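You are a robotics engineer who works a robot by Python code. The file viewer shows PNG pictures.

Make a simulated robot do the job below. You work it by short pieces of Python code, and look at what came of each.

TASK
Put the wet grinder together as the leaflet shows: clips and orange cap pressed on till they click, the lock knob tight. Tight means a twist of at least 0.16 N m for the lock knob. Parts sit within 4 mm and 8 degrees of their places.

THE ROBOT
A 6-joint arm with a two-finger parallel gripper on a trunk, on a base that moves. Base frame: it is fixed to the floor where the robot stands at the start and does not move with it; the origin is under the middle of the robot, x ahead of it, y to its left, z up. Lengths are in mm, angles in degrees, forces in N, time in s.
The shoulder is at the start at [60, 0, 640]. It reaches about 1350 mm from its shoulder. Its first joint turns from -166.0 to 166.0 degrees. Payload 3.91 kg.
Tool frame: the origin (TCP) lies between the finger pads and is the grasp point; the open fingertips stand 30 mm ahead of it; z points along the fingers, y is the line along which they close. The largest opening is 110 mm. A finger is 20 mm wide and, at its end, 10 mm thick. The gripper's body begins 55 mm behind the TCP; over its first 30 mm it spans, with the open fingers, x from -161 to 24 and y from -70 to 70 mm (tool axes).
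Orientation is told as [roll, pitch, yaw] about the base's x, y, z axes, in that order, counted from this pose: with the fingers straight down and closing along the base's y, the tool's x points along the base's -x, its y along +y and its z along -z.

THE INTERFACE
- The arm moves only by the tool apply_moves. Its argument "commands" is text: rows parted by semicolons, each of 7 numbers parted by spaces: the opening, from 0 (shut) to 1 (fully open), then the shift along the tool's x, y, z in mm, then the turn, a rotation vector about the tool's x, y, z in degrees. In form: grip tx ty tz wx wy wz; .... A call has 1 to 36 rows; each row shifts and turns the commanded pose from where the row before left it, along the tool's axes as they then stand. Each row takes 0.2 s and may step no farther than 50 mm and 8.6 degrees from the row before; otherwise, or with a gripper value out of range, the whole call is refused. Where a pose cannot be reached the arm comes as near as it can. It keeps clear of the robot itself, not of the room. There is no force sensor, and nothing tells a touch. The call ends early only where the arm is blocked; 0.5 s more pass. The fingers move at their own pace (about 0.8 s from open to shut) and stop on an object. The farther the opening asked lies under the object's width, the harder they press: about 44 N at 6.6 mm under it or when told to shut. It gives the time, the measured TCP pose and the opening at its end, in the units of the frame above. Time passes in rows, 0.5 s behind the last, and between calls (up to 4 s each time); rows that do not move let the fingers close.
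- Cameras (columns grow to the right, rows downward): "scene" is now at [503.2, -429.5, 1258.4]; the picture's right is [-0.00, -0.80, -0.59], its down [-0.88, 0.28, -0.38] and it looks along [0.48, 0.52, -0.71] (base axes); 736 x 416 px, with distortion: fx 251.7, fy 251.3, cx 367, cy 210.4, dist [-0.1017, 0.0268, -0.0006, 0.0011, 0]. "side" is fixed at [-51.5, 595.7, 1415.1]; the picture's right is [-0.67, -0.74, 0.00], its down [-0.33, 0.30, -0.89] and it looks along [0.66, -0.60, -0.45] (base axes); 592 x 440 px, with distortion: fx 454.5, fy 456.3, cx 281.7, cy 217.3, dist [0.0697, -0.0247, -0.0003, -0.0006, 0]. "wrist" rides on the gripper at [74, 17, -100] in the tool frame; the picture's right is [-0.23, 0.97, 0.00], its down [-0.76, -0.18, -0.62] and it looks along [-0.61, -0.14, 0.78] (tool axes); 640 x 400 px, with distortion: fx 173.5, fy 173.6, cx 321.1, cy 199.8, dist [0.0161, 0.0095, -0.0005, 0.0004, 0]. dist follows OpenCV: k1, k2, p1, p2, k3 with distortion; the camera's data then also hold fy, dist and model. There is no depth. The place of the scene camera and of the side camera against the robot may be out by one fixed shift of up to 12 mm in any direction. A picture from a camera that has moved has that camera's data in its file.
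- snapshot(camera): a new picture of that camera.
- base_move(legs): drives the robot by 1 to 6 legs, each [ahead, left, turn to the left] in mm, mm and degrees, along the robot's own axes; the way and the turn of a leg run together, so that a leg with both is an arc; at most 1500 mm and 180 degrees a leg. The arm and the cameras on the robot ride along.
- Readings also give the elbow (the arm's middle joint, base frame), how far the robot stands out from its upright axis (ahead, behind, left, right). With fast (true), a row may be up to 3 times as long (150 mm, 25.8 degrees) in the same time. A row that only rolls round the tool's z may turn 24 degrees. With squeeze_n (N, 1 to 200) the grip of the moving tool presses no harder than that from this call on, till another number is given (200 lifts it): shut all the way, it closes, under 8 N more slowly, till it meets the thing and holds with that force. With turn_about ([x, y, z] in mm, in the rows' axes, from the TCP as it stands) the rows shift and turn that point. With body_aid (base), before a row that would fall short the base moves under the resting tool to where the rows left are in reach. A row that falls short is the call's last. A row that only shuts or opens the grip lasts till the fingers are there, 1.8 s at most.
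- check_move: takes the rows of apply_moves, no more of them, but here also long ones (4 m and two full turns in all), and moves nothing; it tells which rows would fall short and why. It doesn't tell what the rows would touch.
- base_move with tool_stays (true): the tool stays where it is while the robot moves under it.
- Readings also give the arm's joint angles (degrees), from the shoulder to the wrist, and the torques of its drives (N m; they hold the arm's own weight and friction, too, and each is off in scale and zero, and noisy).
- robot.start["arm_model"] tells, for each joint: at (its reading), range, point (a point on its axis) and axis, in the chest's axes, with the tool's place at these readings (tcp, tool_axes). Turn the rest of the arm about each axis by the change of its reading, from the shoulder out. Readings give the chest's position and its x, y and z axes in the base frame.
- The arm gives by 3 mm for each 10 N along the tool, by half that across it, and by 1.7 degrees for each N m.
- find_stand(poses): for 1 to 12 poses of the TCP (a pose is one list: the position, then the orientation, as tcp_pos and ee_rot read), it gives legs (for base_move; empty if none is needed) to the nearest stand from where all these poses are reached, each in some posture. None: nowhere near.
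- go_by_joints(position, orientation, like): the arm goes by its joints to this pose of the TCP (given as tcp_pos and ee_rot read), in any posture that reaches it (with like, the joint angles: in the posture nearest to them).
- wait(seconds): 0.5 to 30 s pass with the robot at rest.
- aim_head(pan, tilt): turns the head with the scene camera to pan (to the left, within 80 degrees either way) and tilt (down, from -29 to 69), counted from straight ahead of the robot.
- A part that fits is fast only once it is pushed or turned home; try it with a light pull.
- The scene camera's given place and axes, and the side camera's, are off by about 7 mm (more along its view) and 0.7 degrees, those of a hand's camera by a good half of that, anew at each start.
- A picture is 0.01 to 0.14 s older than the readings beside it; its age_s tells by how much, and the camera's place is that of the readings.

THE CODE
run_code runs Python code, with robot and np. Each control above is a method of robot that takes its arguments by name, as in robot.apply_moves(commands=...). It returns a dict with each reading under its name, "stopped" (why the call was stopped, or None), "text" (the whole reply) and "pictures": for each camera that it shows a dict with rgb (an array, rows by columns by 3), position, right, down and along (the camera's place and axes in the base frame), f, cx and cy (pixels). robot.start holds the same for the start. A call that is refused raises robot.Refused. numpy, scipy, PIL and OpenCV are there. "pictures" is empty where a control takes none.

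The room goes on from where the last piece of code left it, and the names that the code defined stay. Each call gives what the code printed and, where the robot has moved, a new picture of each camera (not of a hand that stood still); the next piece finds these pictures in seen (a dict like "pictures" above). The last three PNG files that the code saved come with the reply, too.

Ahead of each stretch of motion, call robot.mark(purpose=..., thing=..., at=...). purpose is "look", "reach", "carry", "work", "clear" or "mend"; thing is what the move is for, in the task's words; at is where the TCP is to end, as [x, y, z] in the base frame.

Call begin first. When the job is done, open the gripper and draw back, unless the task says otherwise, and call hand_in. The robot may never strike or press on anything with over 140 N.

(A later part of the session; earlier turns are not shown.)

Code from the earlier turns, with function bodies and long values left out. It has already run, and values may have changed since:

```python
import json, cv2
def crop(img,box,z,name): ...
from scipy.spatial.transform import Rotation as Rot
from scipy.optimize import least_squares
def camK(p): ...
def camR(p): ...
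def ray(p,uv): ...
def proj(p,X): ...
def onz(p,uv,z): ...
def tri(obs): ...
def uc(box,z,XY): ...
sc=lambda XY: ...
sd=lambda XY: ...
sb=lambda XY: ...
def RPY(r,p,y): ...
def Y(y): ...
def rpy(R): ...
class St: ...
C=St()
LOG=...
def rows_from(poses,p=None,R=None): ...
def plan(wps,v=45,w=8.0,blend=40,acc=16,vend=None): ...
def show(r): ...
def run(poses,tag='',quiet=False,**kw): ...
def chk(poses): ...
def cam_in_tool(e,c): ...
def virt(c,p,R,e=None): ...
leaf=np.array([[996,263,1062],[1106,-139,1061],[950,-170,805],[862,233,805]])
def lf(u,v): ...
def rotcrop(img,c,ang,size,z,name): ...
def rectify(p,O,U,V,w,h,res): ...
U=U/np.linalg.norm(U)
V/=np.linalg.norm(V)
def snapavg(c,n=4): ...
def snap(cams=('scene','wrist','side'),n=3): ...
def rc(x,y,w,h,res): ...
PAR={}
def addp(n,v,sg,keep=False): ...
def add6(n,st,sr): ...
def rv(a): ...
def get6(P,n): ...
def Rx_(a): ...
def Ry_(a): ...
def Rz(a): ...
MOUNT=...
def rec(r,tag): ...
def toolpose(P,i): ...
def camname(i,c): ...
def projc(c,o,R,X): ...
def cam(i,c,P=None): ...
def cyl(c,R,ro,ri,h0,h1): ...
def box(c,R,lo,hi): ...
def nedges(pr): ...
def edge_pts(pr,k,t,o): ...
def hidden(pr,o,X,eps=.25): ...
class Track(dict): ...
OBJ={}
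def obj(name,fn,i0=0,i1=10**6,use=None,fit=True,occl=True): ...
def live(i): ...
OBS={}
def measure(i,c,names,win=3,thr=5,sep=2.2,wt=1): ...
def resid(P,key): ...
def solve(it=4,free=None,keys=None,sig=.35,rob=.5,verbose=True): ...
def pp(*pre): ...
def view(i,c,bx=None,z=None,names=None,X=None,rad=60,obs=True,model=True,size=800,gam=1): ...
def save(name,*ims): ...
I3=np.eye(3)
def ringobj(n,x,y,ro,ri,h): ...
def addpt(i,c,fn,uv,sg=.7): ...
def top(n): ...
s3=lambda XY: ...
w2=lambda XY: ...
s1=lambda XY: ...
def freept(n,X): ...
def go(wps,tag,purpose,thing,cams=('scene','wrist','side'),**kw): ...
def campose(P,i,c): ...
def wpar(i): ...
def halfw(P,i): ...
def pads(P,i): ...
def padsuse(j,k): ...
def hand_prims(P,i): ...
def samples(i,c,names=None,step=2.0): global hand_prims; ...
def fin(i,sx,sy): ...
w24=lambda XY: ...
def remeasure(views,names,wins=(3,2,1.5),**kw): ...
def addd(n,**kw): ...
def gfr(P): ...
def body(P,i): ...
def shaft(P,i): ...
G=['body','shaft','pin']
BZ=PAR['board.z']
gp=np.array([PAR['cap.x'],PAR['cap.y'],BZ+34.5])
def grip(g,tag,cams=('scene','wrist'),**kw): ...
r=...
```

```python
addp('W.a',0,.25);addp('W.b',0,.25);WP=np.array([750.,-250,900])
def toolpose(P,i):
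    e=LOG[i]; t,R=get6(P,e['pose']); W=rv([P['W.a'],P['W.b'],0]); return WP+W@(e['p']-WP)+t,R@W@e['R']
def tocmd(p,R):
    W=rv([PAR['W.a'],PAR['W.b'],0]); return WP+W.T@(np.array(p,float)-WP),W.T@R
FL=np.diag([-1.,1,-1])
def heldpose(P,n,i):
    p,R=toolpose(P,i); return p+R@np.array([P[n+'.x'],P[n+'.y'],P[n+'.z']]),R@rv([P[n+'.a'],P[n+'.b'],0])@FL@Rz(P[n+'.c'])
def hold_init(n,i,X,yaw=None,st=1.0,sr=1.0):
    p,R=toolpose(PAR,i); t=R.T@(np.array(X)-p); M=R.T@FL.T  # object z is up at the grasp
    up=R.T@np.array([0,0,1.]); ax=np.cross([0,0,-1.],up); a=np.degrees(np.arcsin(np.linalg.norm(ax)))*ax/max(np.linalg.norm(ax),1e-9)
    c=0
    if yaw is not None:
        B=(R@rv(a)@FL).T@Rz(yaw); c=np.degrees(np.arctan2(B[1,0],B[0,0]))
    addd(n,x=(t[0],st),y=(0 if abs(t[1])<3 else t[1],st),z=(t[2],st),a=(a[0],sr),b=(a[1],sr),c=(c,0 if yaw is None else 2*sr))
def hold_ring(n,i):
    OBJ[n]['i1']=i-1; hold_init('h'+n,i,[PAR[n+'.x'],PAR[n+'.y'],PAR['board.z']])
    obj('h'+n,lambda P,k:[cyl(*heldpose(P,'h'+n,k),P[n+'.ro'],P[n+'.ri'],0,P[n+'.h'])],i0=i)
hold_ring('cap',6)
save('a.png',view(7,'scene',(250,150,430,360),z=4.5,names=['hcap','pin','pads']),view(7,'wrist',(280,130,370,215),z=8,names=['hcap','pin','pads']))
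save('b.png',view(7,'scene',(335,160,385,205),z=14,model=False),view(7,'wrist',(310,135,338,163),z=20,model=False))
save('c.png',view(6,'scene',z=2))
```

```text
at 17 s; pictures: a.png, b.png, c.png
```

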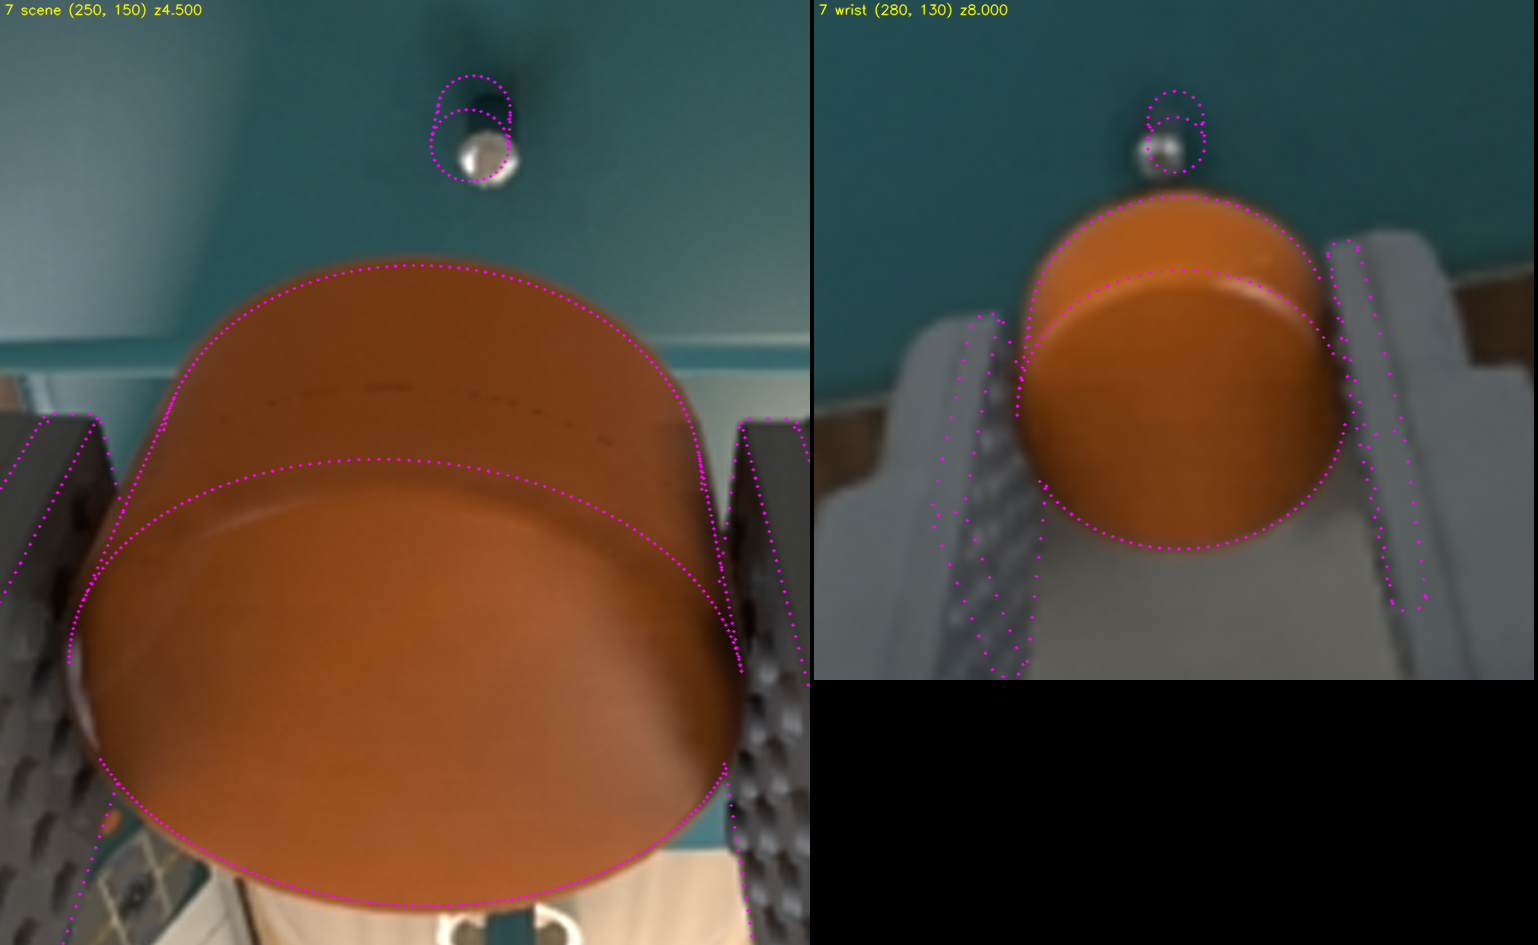

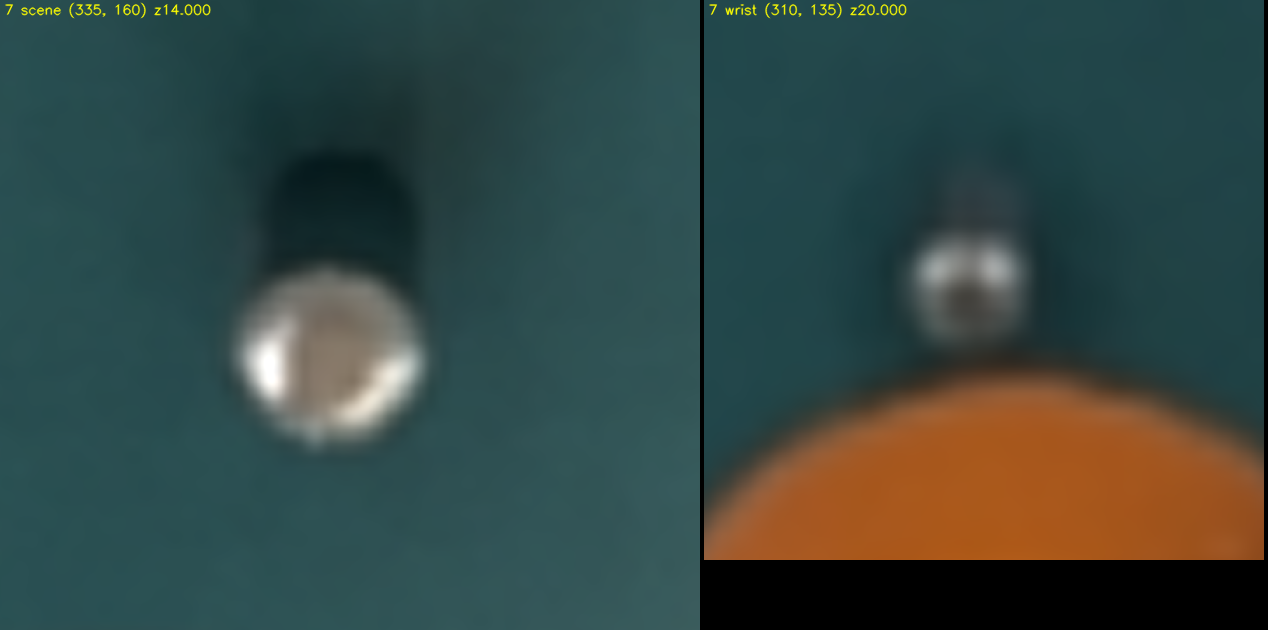

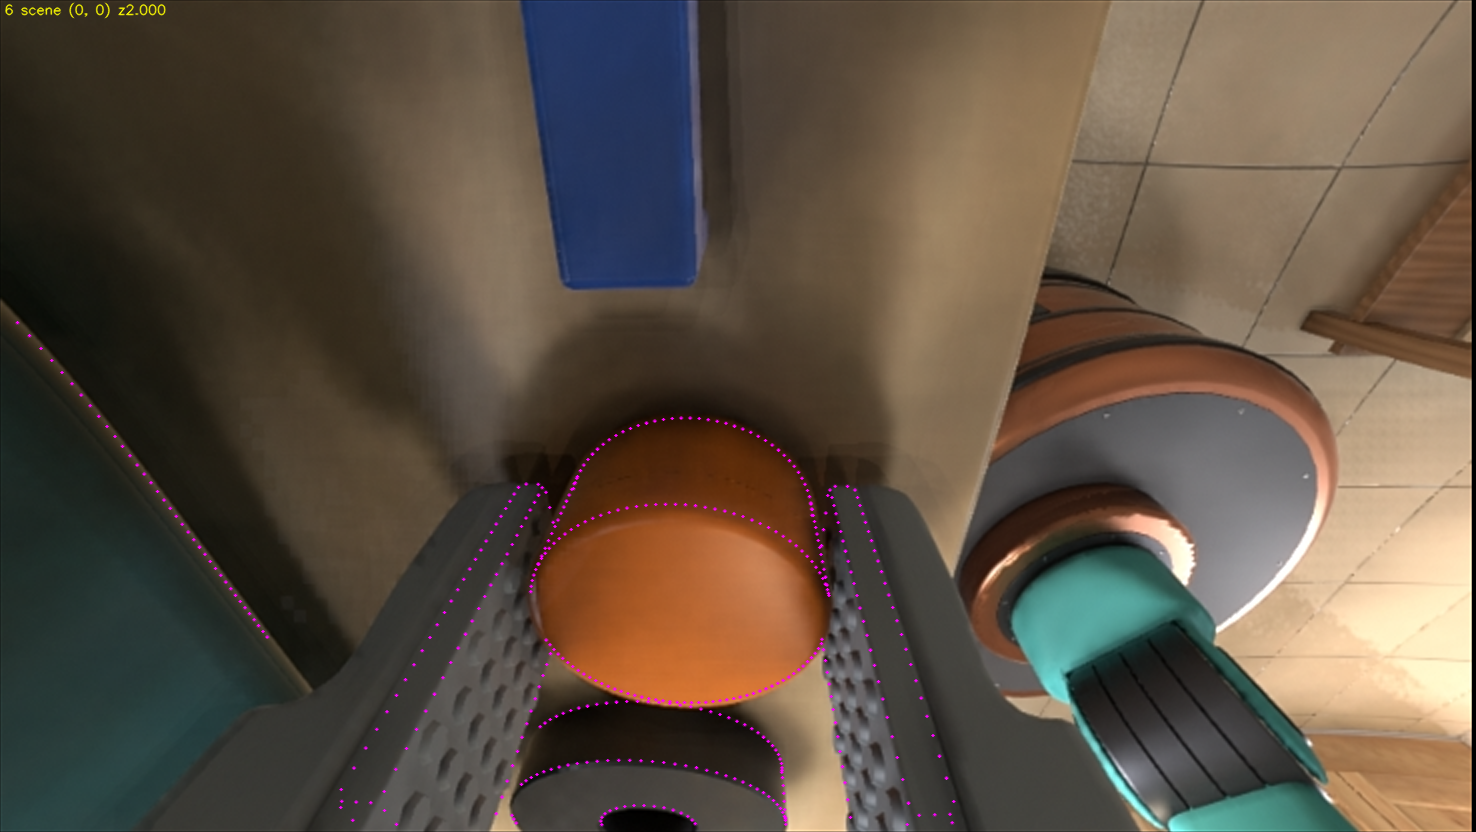

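```python
addp('pin.r',3,.3)
pt=lambda P:[P['pin.x'],P['pin.y'],P['pin.z']-.7]
addpt(7,'scene',pt,uc((335,160),14,(330,354)),.25); addpt(7,'wrist',pt,uc((310,135),20,(968-704,290)),.25)
addpt(0,'scene',pt,uc((370,5),6,(754,211)),.7); addpt(1,'scene',pt,uc((345,70),6,(753,299)),.7)
addpt(7,'scene',lambda P:np.array([P['pin.x'],P['pin.y'],P['g.zh']])+gfr(P)[1][:,0]*P['pin.r'],uc((335,160),14,(340,150)),.4)
addd('hcap',r=(17,.2),rt=(16.3,.5),h=(16,.5))
obj('hcap',lambda P,k:[cyl(*heldpose(P,'hcap',k),P['hcap.r'],0,0,P['hcap.h']-1.5),cyl(*heldpose(P,'hcap',k),P['hcap.rt'],0,P['hcap.h']-1.5,P['hcap.h'])],i0=6,use=lambda j,k:(j==0 and k in(2,4,5)))
for k in [k for k in OBS if k[2]=='cap']:
    for x in OBS[k]: x['w']=x['w']*.5
solve(3)
def rem(views,names,wins=(3,2,1.5),**kw):
    for win in wins:
        for i,c in views: measure(i,c,names,win,wt=(.3 if i in(0,1) or c=='side' else 1),**kw)
        solve(2,verbose=win==wins[-1])
rem([(7,'scene'),(7,'wrist')],['hcap','pads','gold'])
rem([(6,'scene'),(6,'wrist')],['ring','pads'])
pp('board','W','wrist','scn','sh','e4','e6','e7','fin','hcap','pin','g')
def intool(X,i=-1):
    p,R=toolpose(PAR,i%len(LOG)); return R.T@(np.array(X)-p)
print(intool([PAR['pin.x'],PAR['pin.y'],PAR['pin.z']]))
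save('a.png',view(7,'scene',(250,150,430,360),z=4.5,names=['hcap','pin','pads']),view(7,'wrist',(280,130,370,215),z=8,names=['hcap','pin','pads']))
```

```text
n 2229 median |r| 0.21 step 0.07
n 2463 median |r| 0.20 step 0.00
n 2851 median |r| 0.19 step 0.01
board z=811.26(0.59)
W a=-0.06(0.10) b=0.31(0.12)
wrist x=1.81(0.32) y=-2.70(0.13) z=0.47(0.46) a=0.38(0.04) b=0.08(0.09) c=-0.23(0.05)
scn x=4.70(1.11) y=1.57(1.36) z=0.75(1.91) a=0.29(0.14) b=-0.15(0.13) c=-0.19(0.13)
sh x=-2.50(0.75) y=3.14(0.08) z=-4.23(1.96)
e4 x=0.21(0.48) y=0.07(0.46) z=0.09(0.49) a=-0.05(0.10) b=0.14(0.11) c=0.01(0.09) w=-0.01(0.12)
e6 x=0.21(0.48) y=0.01(0.48) z=-0.32(0.51) a=-0.06(0.13) b=-0.10(0.12) c=-0.02(0.14) w=-0.02(0.13)
e7 x=-0.14(0.66) y=0.23(0.62) z=-0.00(0.66) a=0.04(0.13) b=0.04(0.12) c=-0.04(0.13) w=-0.01(0.13)
fin w=9.73(0.03) o=0.76(0.14) z=30.06(0.28)
hcap x=-0.08(0.12) y=-0.03(0.07) z=34.33(0.33) a=0.48(0.69) b=0.27(0.75) c=0.00(-1.00) r=17.04(0.07) rt=16.30(0.50) h=16.00(0.50)
pin x=905.77(0.65) y=-474.00(0.63) r=2.97(0.29) z=981.91(0.84)
g x=866.00(4.00) y=-321.00(4.00) yaw=-74.98(1.82) ztop=890.00(-1.00) u0=-108.00(-1.00) u1=200.00(-1.00) hw=110.00(-1.00) zb=822.00(-1.00) h0=122.00(-1.00) h1=196.00(-1.00) hh=100.00(-1.00) zh=970.47(1.24)
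[ 0.1  -1.82 85.48]
at 17 s; pictures: a.png
```

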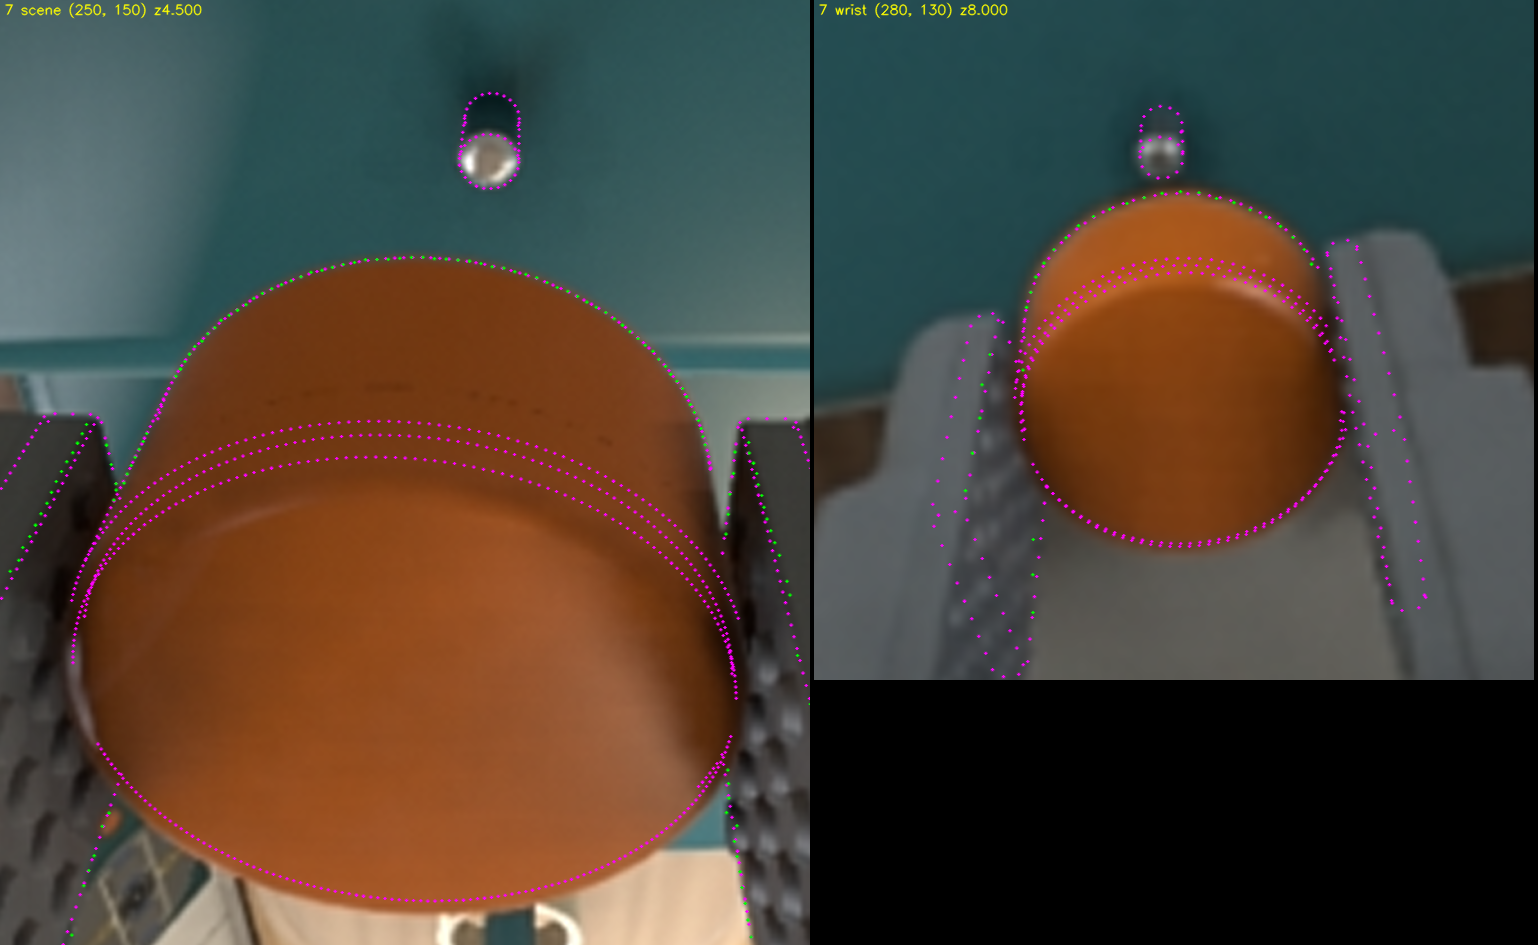

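```python
def cmd_for(pt_,Rt,i=-1):
    """commanded pose that puts the true tool at (pt_,Rt), keeping the arm error seen at entry i"""
    t,R=get6(PAR,LOG[i%len(LOG)]['pose']); return tocmd(np.array(pt_)-t,R.T@Rt)
def place(n,X,yaw=None,toolyaw=None,i=-1):
    """command that puts held thing n upright with its origin at X"""
    P=PAR; t=np.array([P[n+'.x'],P[n+'.y'],P[n+'.z']]); M=rv([P[n+'.a'],P[n+'.b'],0])@FL@Rz(P[n+'.c'])
    Rt=Rz(yaw)@M.T if yaw is not None else Y(toolyaw)
    return cmd_for(np.array(X)-Rt@t,Rt,i)
seat=np.array([PAR['pin.x'],PAR['pin.y'],PAR['g.zh']])
p,R=place('hcap',seat,toolyaw=-75); print(p,rpy(R))
UP=np.array([0,0,1.])@rv([PAR['W.a'],PAR['W.b'],0])
r=go([(p+UP*22,R,0),(p+UP*5,R,0,7)],'cap on pin','carry','orange cap',v=30,acc=10,blend=6)
```

```text
[ 905.34 -474.26 1005.41] [  0.35  -0.07 -74.97]
[8] cap on pin rows 6 t 18.2 cmd [ 905.31 -474.27 1010.41] [  0.35  -0.07 -74.97] | err [0.69 1.37 0.39] [0.03 0.16 0.07] w 33.0 stop None
   q [29.7, 21.7, 0.0, 68.3, 0.1, 89.6, 45.3] tau [1.63, -46.35, 0.02, -25.22, 0.28, 0.22, 0.09]
at 18 s; pictures: scene, wrist, side
```

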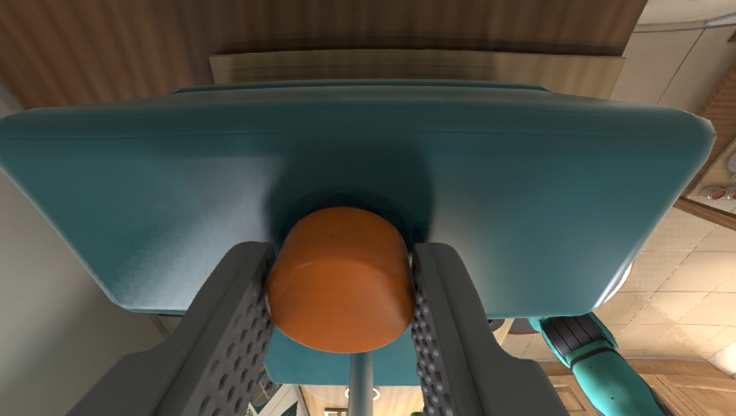

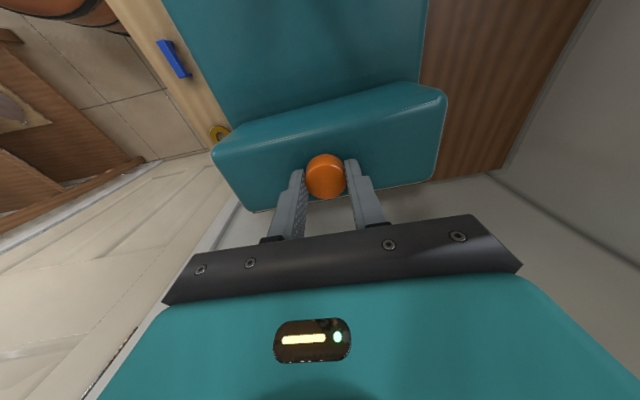

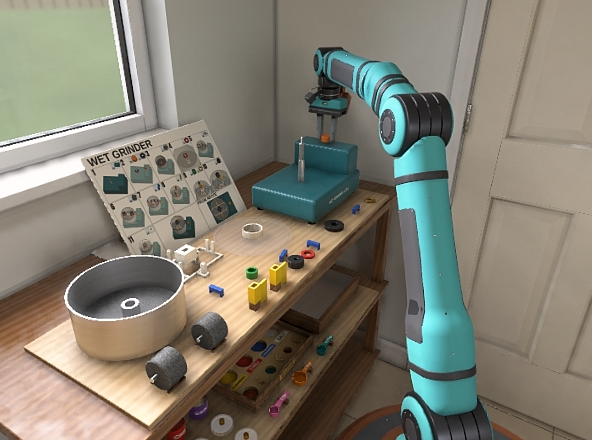

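```python
def force(r,r0):
    """upward force on the tool from the elbow and shoulder torques, against a free reading r0 nearby"""
    tp=np.array(r['tcp_pos']);el=np.array(r['elbow']);L4=np.linalg.norm((tp-el)[:2])/1000;L2=np.linalg.norm(tp[:2]-[196,-72])/1000
    d=np.array(r['joint torques'])-r0['joint torques']; print('   force up: elbow %.1f N, shoulder %.1f N'%(d[3]/L4,d[1]/L2))
r0=r
r=go([(p-UP*9,R,0)],'cap pressed','work','orange cap',v=5,acc=5); force(r,r0)
def slip(i,j,c,bx):
    a,b=[cv2.cvtColor(LOG[k]['pics'][c]['rgb'][bx[1]:bx[3],bx[0]:bx[2]],cv2.COLOR_RGB2GRAY).astype(np.float32) for k in(i,j)]
    return cv2.phaseCorrelate(a,b,cv2.createHanningWindow(a.shape[::-1],cv2.CV_32F))
save('a.png',view(8,'scene',(230,160,450,380),z=3.5,names=['hcap']),view(9,'scene',(230,160,450,380),z=3.5,names=['hcap']))
save('b.png',view(8,'side',(305,115,350,160),z=14,model=False),view(9,'side',(305,115,350,160),z=14,model=False))
```

```text
[9] cap pressed rows 4 t 19.1 cmd [ 905.39 -474.25  996.41] [  0.35  -0.07 -74.97] | err [-0.09  1.95  9.79] [-0.05  0.04  0.07] w 33.0 stop None
   q [29.7, 21.7, 0.0, 68.7, 0.1, 89.1, 45.3] tau [1.46, -31.48, 0.12, -13.56, 0.05, 0.11, 0.12]
   force up: elbow 21.1 N, shoulder 18.3 N
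at 19 s; pictures: scene, wrist, side, a.png, b.png
```

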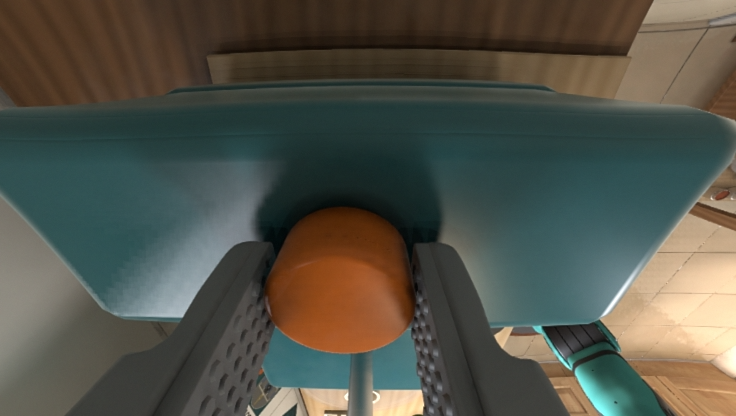

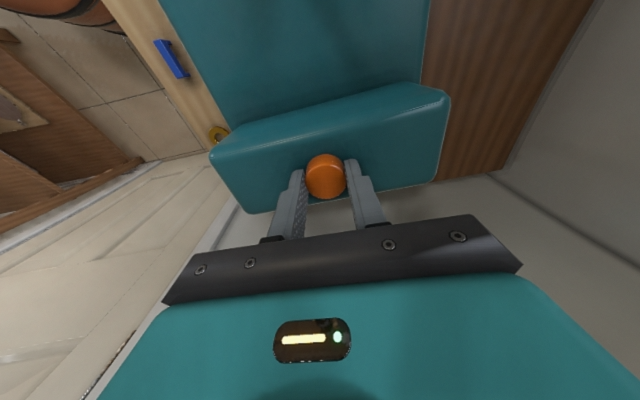

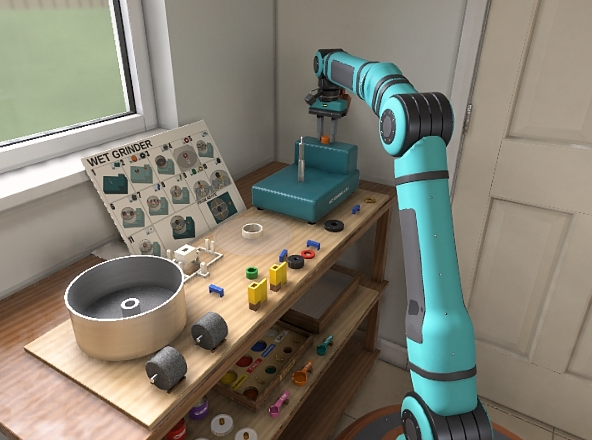

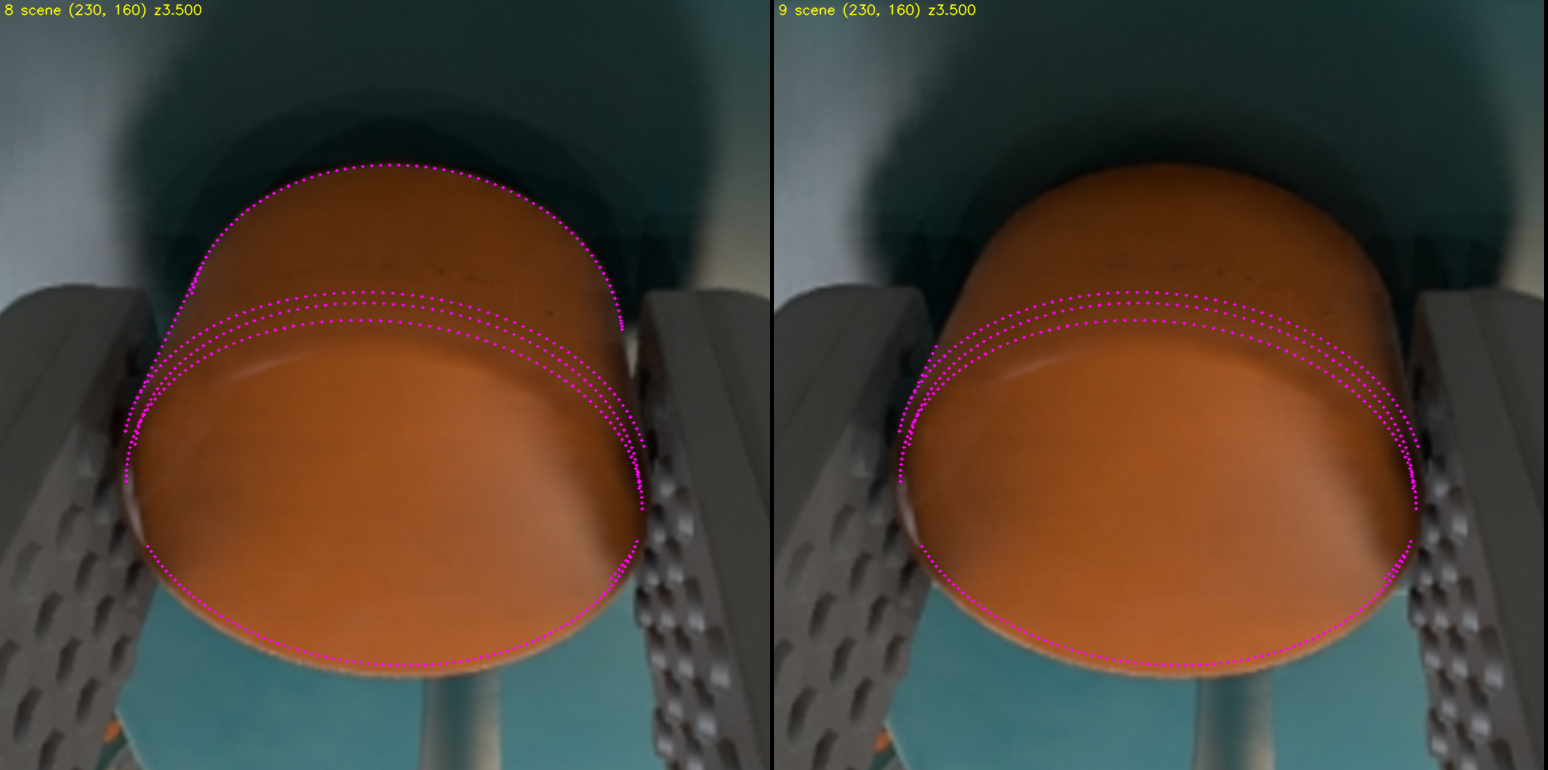

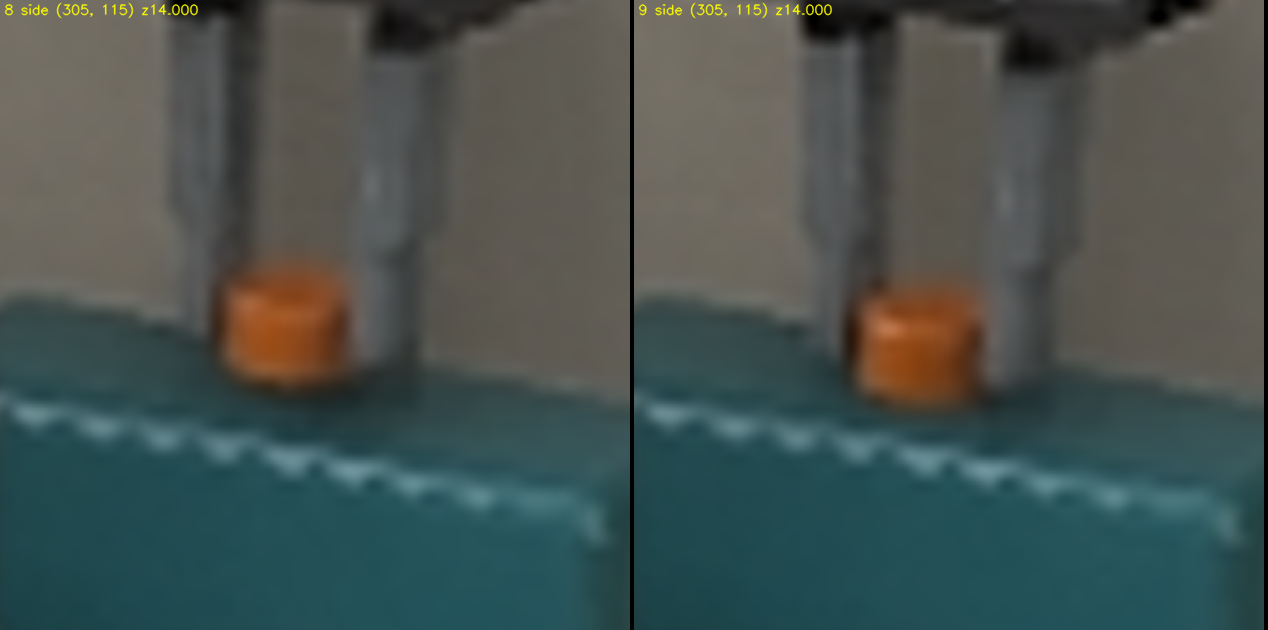

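```python
def rise(i,j,c,X,rad=25):
    """how far the hand rose from entry i to j, from the picture motion of fixed points X"""
    a,b=[cv2.cvtColor(LOG[k]['pics'][c]['rgb'],cv2.COLOR_RGB2GRAY) for k in(i,j)]; q=cam(i,c); X=np.array(X,float)
    u=proj(q,X).astype(np.float32); ok=(u[:,0]>8)&(u[:,1]>8)&(u[:,0]<a.shape[1]-8)&(u[:,1]<a.shape[0]-8); u,X=u[ok],X[ok]
    v,st,_=cv2.calcOpticalFlowPyrLK(a,b,u.reshape(-1,1,2),None,winSize=(rad,rad),maxLevel=2); d=v[:,0]-u
    J=np.stack([proj(q,X-e*.5)-proj(q,X+e*.5) for e in np.eye(3)],2); ok=st[:,0]>0
    f=least_squares(lambda t:(J[ok]@t-d[ok]).ravel(),np.zeros(3),loss='soft_l1',f_scale=.2); return f.x,np.abs(f.fun).mean(),ok.sum()
def gw(u,v,z): c,R_=gfr(PAR); return c+R_@np.array([u,v,z])
HC=[gw(u,v,969) for u in(124,194) for v in(-98,98)]
r=go([(p+UP*2.4,R,0)],'cap pull','work','orange cap',v=6,acc=6); force(r,r0)
for c in('scene','wrist'): print(c,'8->9',rise(8,9,c,HC),'9->10',rise(9,10,c,HC))
```

```text
[10] cap pull rows 3 t 20.0 cmd [ 905.33 -474.27 1007.81] [  0.35  -0.07 -74.97] | err [ 0.17  1.97 -1.61] [0.03 0.16 0.07] w 33.0 stop None
   q [29.7, 21.8, 0.0, 68.6, 0.2, 89.3, 45.4] tau [2.25, -45.91, 0.46, -28.91, 0.25, -1.62, 0.16]
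   force up: elbow -6.7 N, shoulder 0.5 N
scene 8->9 (array([-0.04,  0.11, -3.97]), np.float64(0.21697186199687013), np.int64(2)) 9->10 (array([-0.11,  0.13,  0.42]), np.float64(4.893343508172165e-10), np.int64(1))
wrist 8->9 (array([ 0.16, -0.47, -3.1 ]), np.float64(0.43261974752666893), np.int64(4)) 9->10 (array([-0.06,  0.55, -0.03]), np.float64(0.1442481351479662), np.int64(3))
at 20 s; pictures: scene, wrist, side
```

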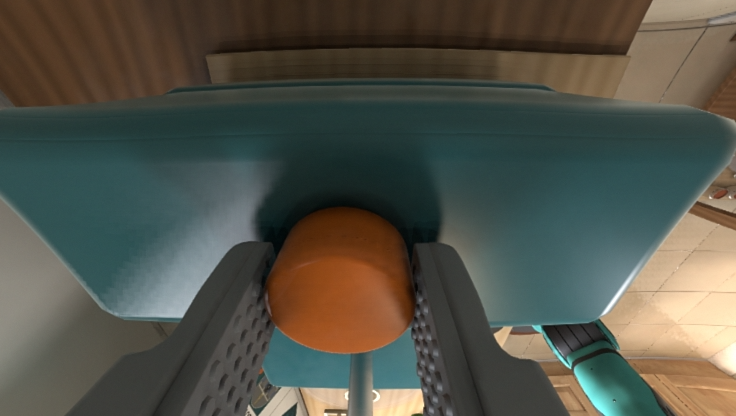

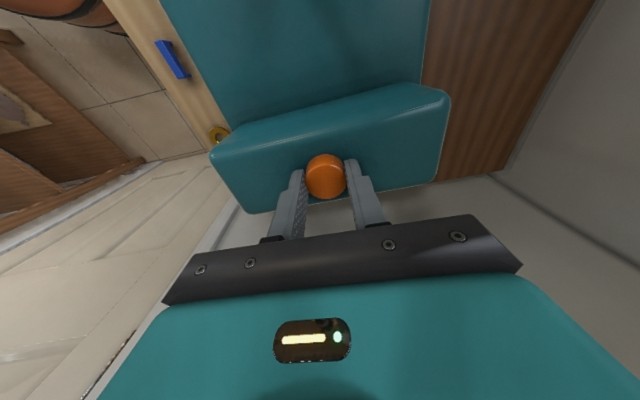

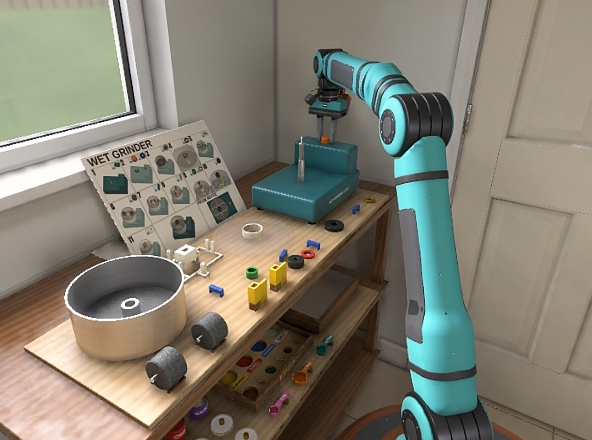

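```python
def headR(pan,tilt): return Rx_(-pan)@Ry_(tilt)   # head axes in the tool frame: z forward, -x up
PIV=np.array([-86.,0,-130]); HPT=(0,30)
def bulk(p,R,w,hp=None):
    hp=hp or HPT; w=w/2; wt,wR=MOUNT['wrist']
    return {'finger':[box(p,R,[-10,w,5],[10,w+10,30]),box(p,R,[-10,-w-10,5],[10,-w,30]),box(p,R,[-10.5,w,-55],[10.5,w+18,8]),box(p,R,[-10.5,-w-18,-55],[10.5,-w,8])],
     'palm':[box(p,R,[-24,-72,-100],[24,72,-55]),cyl(p,R,42,0,-200,-95)],
     'wcam':[box(p+R@wt,R@wR,[-15,-15,-30],[15,15,2])],
     'head':[box(p+R@PIV,R@headR(*hp),[-52,-28,30],[2,28,108])]}
def drawbulk(i,bx,z,hp):
    p,R=toolpose(PAR,i); B=bulk(p,R,LOG[i]['r']['gripper_width'],hp); o=view(i,'side',bx,z=z,model=False); q=cam(i,'side')
    for n,L in B.items():
        for pr in L:
            for k in range(nedges(pr)):
                u=(proj(q,edge_pts(pr,k,np.linspace(0,1,20),q['position']))-bx[:2]+.5)*z
                for x in u: cv2.circle(o,(int(x[0]),int(x[1])),1,(255,255,0),-1)
    return o
save('a.png',drawbulk(0,(440,0,570,130),6,(36.4,-28.6)),drawbulk(4,(310,90,410,210),7,(0,30)))
save('b.png',drawbulk(1,(400,0,510,110),7,(36.4,-28.6)),drawbulk(7,(285,30,375,135),7,(0,30)))
```

```text
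at 20 s; pictures: a.png, b.png
```

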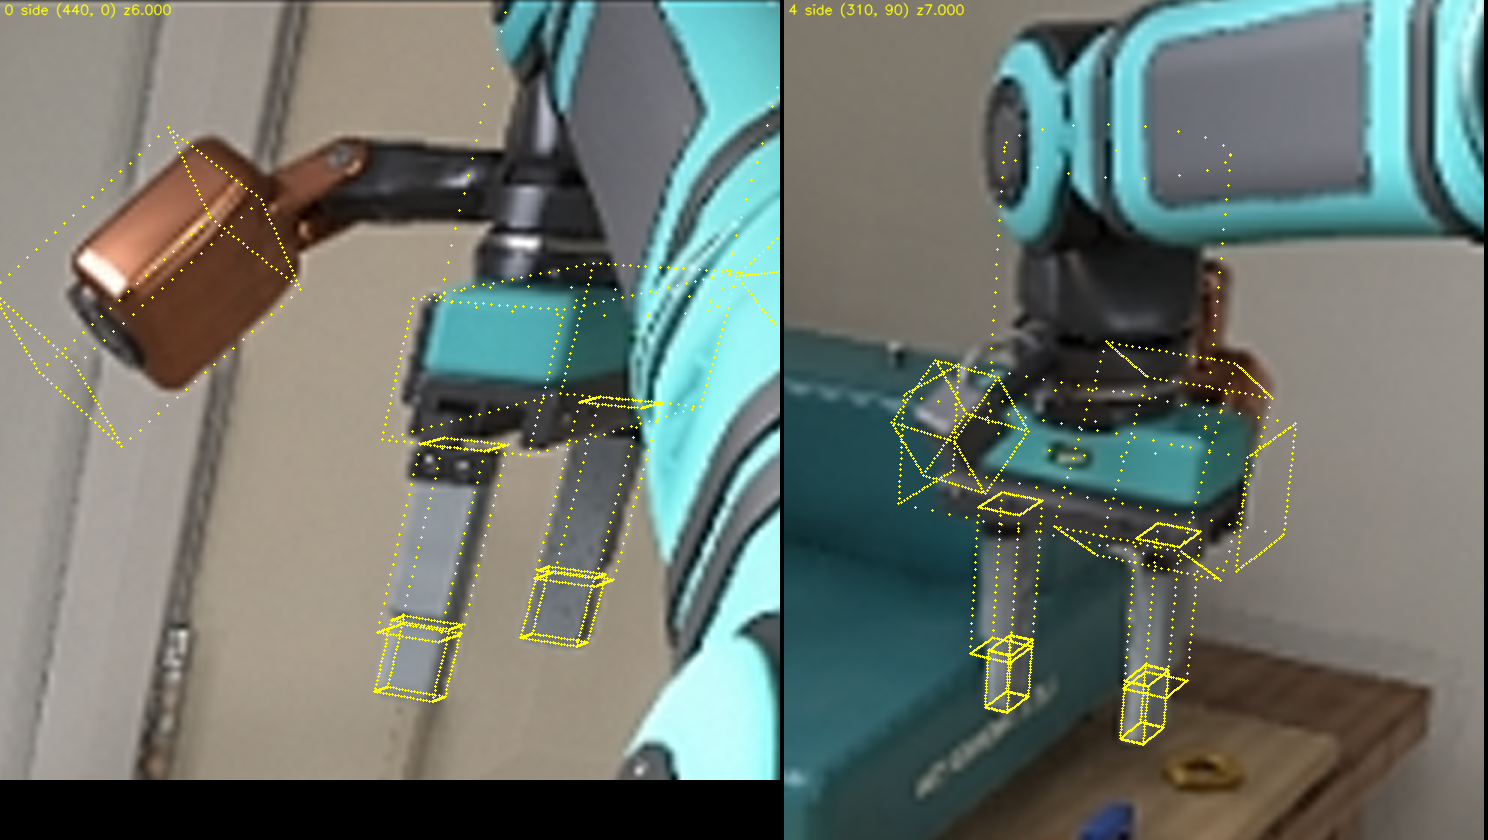

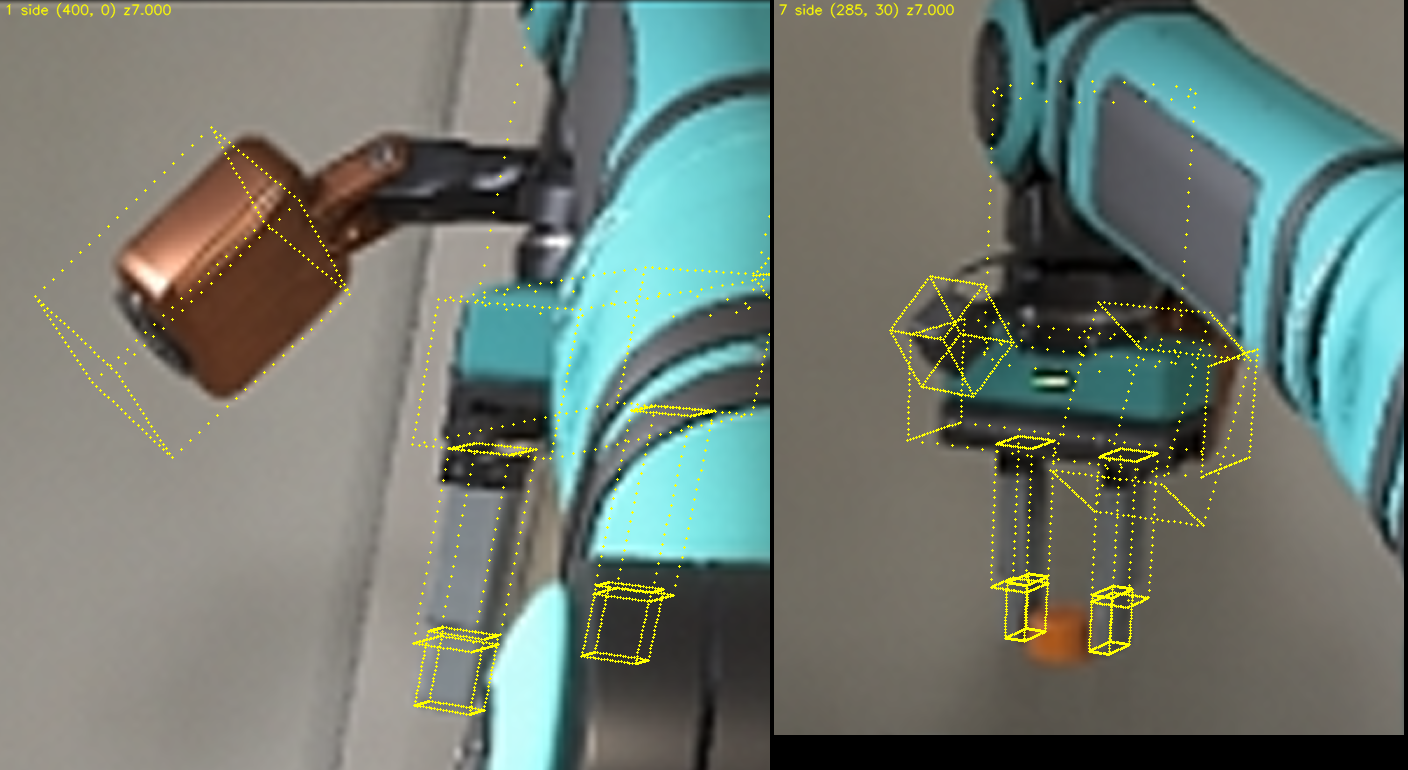

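```python
def bulk(p,R,w,hp=None):
    hp=hp or HPT; w=w/2; wt,wR=MOUNT['wrist']
    return {'finger':[box(p,R,[-10,w,5],[10,w+10,30]),box(p,R,[-10,-w-10,5],[10,-w,30]),box(p,R,[-10.5,w,-55],[10.5,w+16,8]),box(p,R,[-10.5,-w-16,-55],[10.5,-w,8])],
     'palm':[box(p,R,[-24,-70,-100],[24,70,-55])],
     'wcam':[box(p+R@wt,R@wR,[-15,-15,-30],[15,15,2])],
     'head':[box(p+R@PIV,R@headR(*hp),[-50,-26,30],[2,26,92])]}
def sdf(pr,X):
    kind,c,R,d=pr; L=(X-c)@R
    if kind=='box': q=np.maximum(d[0]-L,L-d[1])
    else:
        r=np.hypot(L[:,0],L[:,1]); q=np.stack([np.maximum(r-d[0],(d[1]-r) if d[1]>0 else -1e3),np.maximum(d[2]-L[:,2],L[:,2]-d[3])],1)
    return np.linalg.norm(np.maximum(q,0),axis=1)+np.minimum(q.max(1),0)
def surf(pr,h=4):
    kind,c,R,d=pr
    if kind=='box':
        g=[np.linspace(a,b,max(2,int((b-a)/h)+2)) for a,b in zip(*d)]; M=np.stack(np.meshgrid(*g,indexing='ij'),-1); m=np.ones(M.shape[:3],bool); m[1:-1,1:-1,1:-1]=False; L=M[m]
    else:
        L=[]
        for r in([d[0],d[1]] if d[1]>0 else [d[0]]):
            a=np.linspace(0,2*np.pi,max(8,int(6.3*r/h)),endpoint=False)
            for z in np.linspace(d[2],d[3],max(2,int((d[3]-d[2])/h)+2)): L.append(np.stack([r*np.cos(a),r*np.sin(a),0*a+z],1))
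        L=np.vstack(L)
    return c+L@R.T
EXTRA={'board':[box([0,0,0],Rz(15),[530,-290,700],[1060,860,811.2])]}
EXTRA={'board':[box([0,0,0],Rz(15),[535,-860,700],[1060,290,811.2])],'wall':[box([0,0,0],Rz(15),[-500,-960,0],[1200,-858,2500]),box([0,0,0],Rz(15),[985,-900,1020],[1200,900,2500])],
  'leaflet':[box(leaf[0]+[-3,-3,3],np.array([U,V,np.cross(U,V)]).T,[0,0,-3],[420,305,3])]}
def clearance(poses,w=None,held=None,skip=(),lim=15,sub=3):
    i=len(LOG)-1; ob={n:OBJ[n]['fn'](PAR,i) for n in live(i) if n!='pads' and n!=held and n not in skip}; ob.update({k:v for k,v in EXTRA.items() if k not in skip})
    W=rv([PAR['W.a'],PAR['W.b'],0]); res={}; prev=(C.p,C.R,C.g); cache={}
    if held:
        p0,Q0=toolpose(PAR,i); HX=(np.vstack([surf(x,3) for x in OBJ[held]['fn'](PAR,i)])-p0)@Q0
    for a,(p,R,g) in enumerate(poses):
        for f in np.arange(1,sub+1)/sub:
            pc=prev[0]+f*(p-prev[0]); Rc=Rot.from_rotvec(f*Rot.from_matrix(R@prev[1].T).as_rotvec()).as_matrix()@prev[1]
            ww=round(w if w is not None else 110*(prev[2]+f*(g-prev[2])))
            if ww not in cache:
                cache[ww]={k:np.vstack([surf(x,3 if k=='finger' else 5) for x in L]) for k,L in bulk(np.zeros(3),I3,ww).items()}
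                if held: cache[ww]['held']=HX
            pt_,Rt=WP+W@(pc-WP),W@Rc
            for k,L in cache[ww].items():
                X=pt_+L@Rt.T; cen=X.mean(0); rad=np.linalg.norm(X-cen,axis=1).max()
                for n,prs in ob.items():
                    for pr in prs:
                        if sdf(pr,cen[None])[0]>rad+lim: continue
                        d=sdf(pr,X).min()
                        if d<lim and d<res.get((k,n),(1e9,))[0]: res[(k,n)]=(round(float(d),1),a)
        prev=(p,R,g)
    print('clearance (%d rows):'%len(poses),'; '.join('%s-%s %.1f@%d'%(*k,*v) for k,v in sorted(res.items(),key=lambda x:x[1][0])) or 'all > %d'%lim)
    return res
def T(X,yaw):
    return tocmd(X,Y(yaw))
def fixed_ring(n,src,i,X):
    addd(n,x=(X[0],1.5),y=(X[1],1.5),z=(X[2],1.5))
    obj(n,lambda P,k:[cyl([P[n+'.x'],P[n+'.y'],P[n+'.z']],I3,P[src+'.ro'],P[src+'.ri'],0,P[src+'.h'])],i0=i)
robot.mark(purpose='clear',thing='orange cap',at=C.p.tolist())
r=run([(p+UP*.6,R,50/110)],'cap released')
OBJ['hcap']['i1']=10; fixed_ring('fcap','cap',11,seat+[0,0,.8]); OBJ['pin']['i1']=7
BZ=PAR['board.z']; gp=np.array([PAR['ring.x'],PAR['ring.y'],BZ+31.7]); g=68/110
wps=[(*T(seat+[0,0,80],-77),.5),(*T([740,-330,1000],-115),g),(*T(gp+[0,0,70],-125),g),(*T(gp,-125),g,20)]
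clearance(plan(wps,blend=[25,60,35]))
```

```text
[11] cap released rows 1 t 20.7 cmd [ 905.34 -474.26 1006.01] [  0.35  -0.07 -74.97] | err [0.76 1.16 0.29] [0.24 0.12 0.07] w 49.9 stop None
   q [29.7, 21.8, 0.0, 68.6, 0.4, 89.3, 45.3] tau [1.62, -46.66, -0.03, -25.02, 0.29, 0.33, 0.01]
clearance (15 rows): finger-board 1.8@14; finger-ring 6.2@14; finger-body 7.8@0; palm-body 8.0@14; finger-fcap 8.3@0
at 21 s; pictures: scene, wrist, side
```

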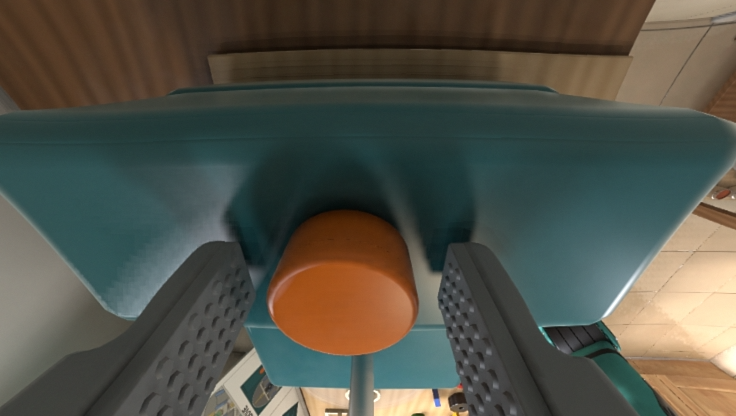

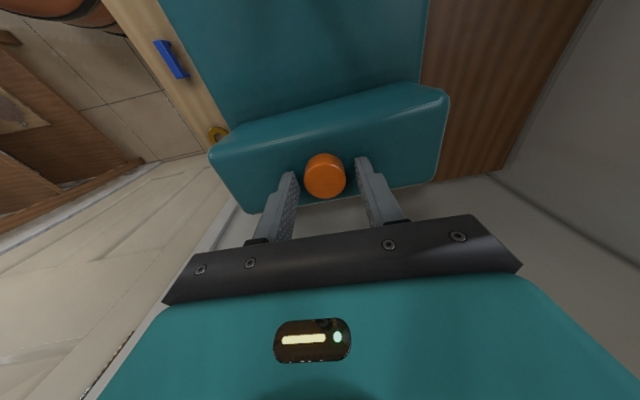

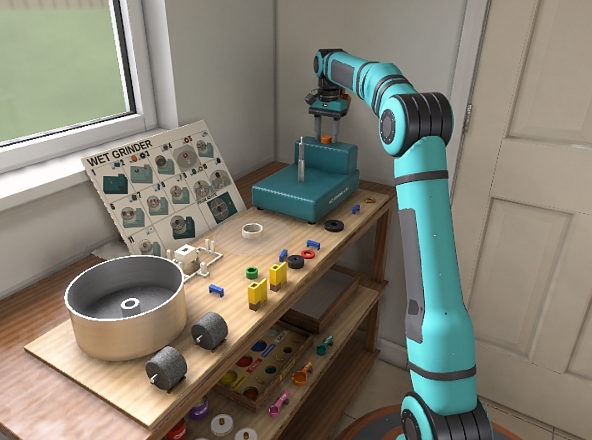

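```python
r=go(wps,'at ring','reach','black ring',blend=[25,60,35],cams=None)
r=grip(0,'ring gripped'); hold_ring('ring',len(LOG)-1)
assert 52<r['gripper_width']<58
sx=np.array([PAR['g.x']-1,PAR['g.y'],0])
wps=[(*T(gp+[0,0,150],-125),0),(*T([790,-305,1090],-125),0),(*T(sx+[0,0,1090],-125),0)]
res=clearance(plan(wps,blend=[70,40]),w=55,held='hring')
assert all(v[0]>3 for k,v in res.items() if k[1]!='board')
r=go(wps,'ring over shaft','carry','black ring',blend=[70,40])
i=len(LOG)-1
save('a.png',view(i,'scene',(200,60,540,416),z=2.6,names=['hring','shaft','pads']),view(i,'wrist',(270,100,390,220),z=7,names=['hring','shaft','pads']))
```

```text
[12] at ring rows 15 t 24.2 cmd [ 689.77 -283.92  842.6 ] [   0.22    0.23 -125.  ] | err [-0.27  3.42  3.1 ] [-0.12  0.23 -0.3 ] w 67.6 stop None
   q [23.2, -3.0, 0.0, 117.3, 0.1, 65.4, 102.0] tau [0.66, -21.69, -0.19, -23.8, 0.34, 0.25, -0.01]
[13] ring gripped rows 1 t 25.2 cmd [ 689.77 -283.92  842.6 ] [   0.22    0.23 -125.  ] | err [-0.17  3.42  2.8 ] [-0.06  0.31 -0.3 ] w 54.1 stop None
   q [23.2, -2.9, 0.0, 117.2, 0.1, 65.5, 102.0] tau [1.0, -21.18, 1.42, -23.97, 0.28, 0.3, 0.15]
clearance (11 rows): held-board 3.1@0; finger-board 4.8@0; palm-body 11.0@0; finger-body 14.9@0
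[14] ring over shaft rows 11 t 28.0 cmd [ 863.96 -321.21 1090.55] [   0.22    0.23 -125.  ] | err [-0.26  2.01  0.95] [ 0.02  0.26 -0.2 ] w 54.1 stop None
   q [20.5, 11.7, 0.0, 73.8, 0.1, 94.2, 104.7] tau [1.18, -36.72, -0.32, -25.63, 0.25, 0.36, 0.09]
at 28 s; pictures: scene, wrist, side, a.png
```

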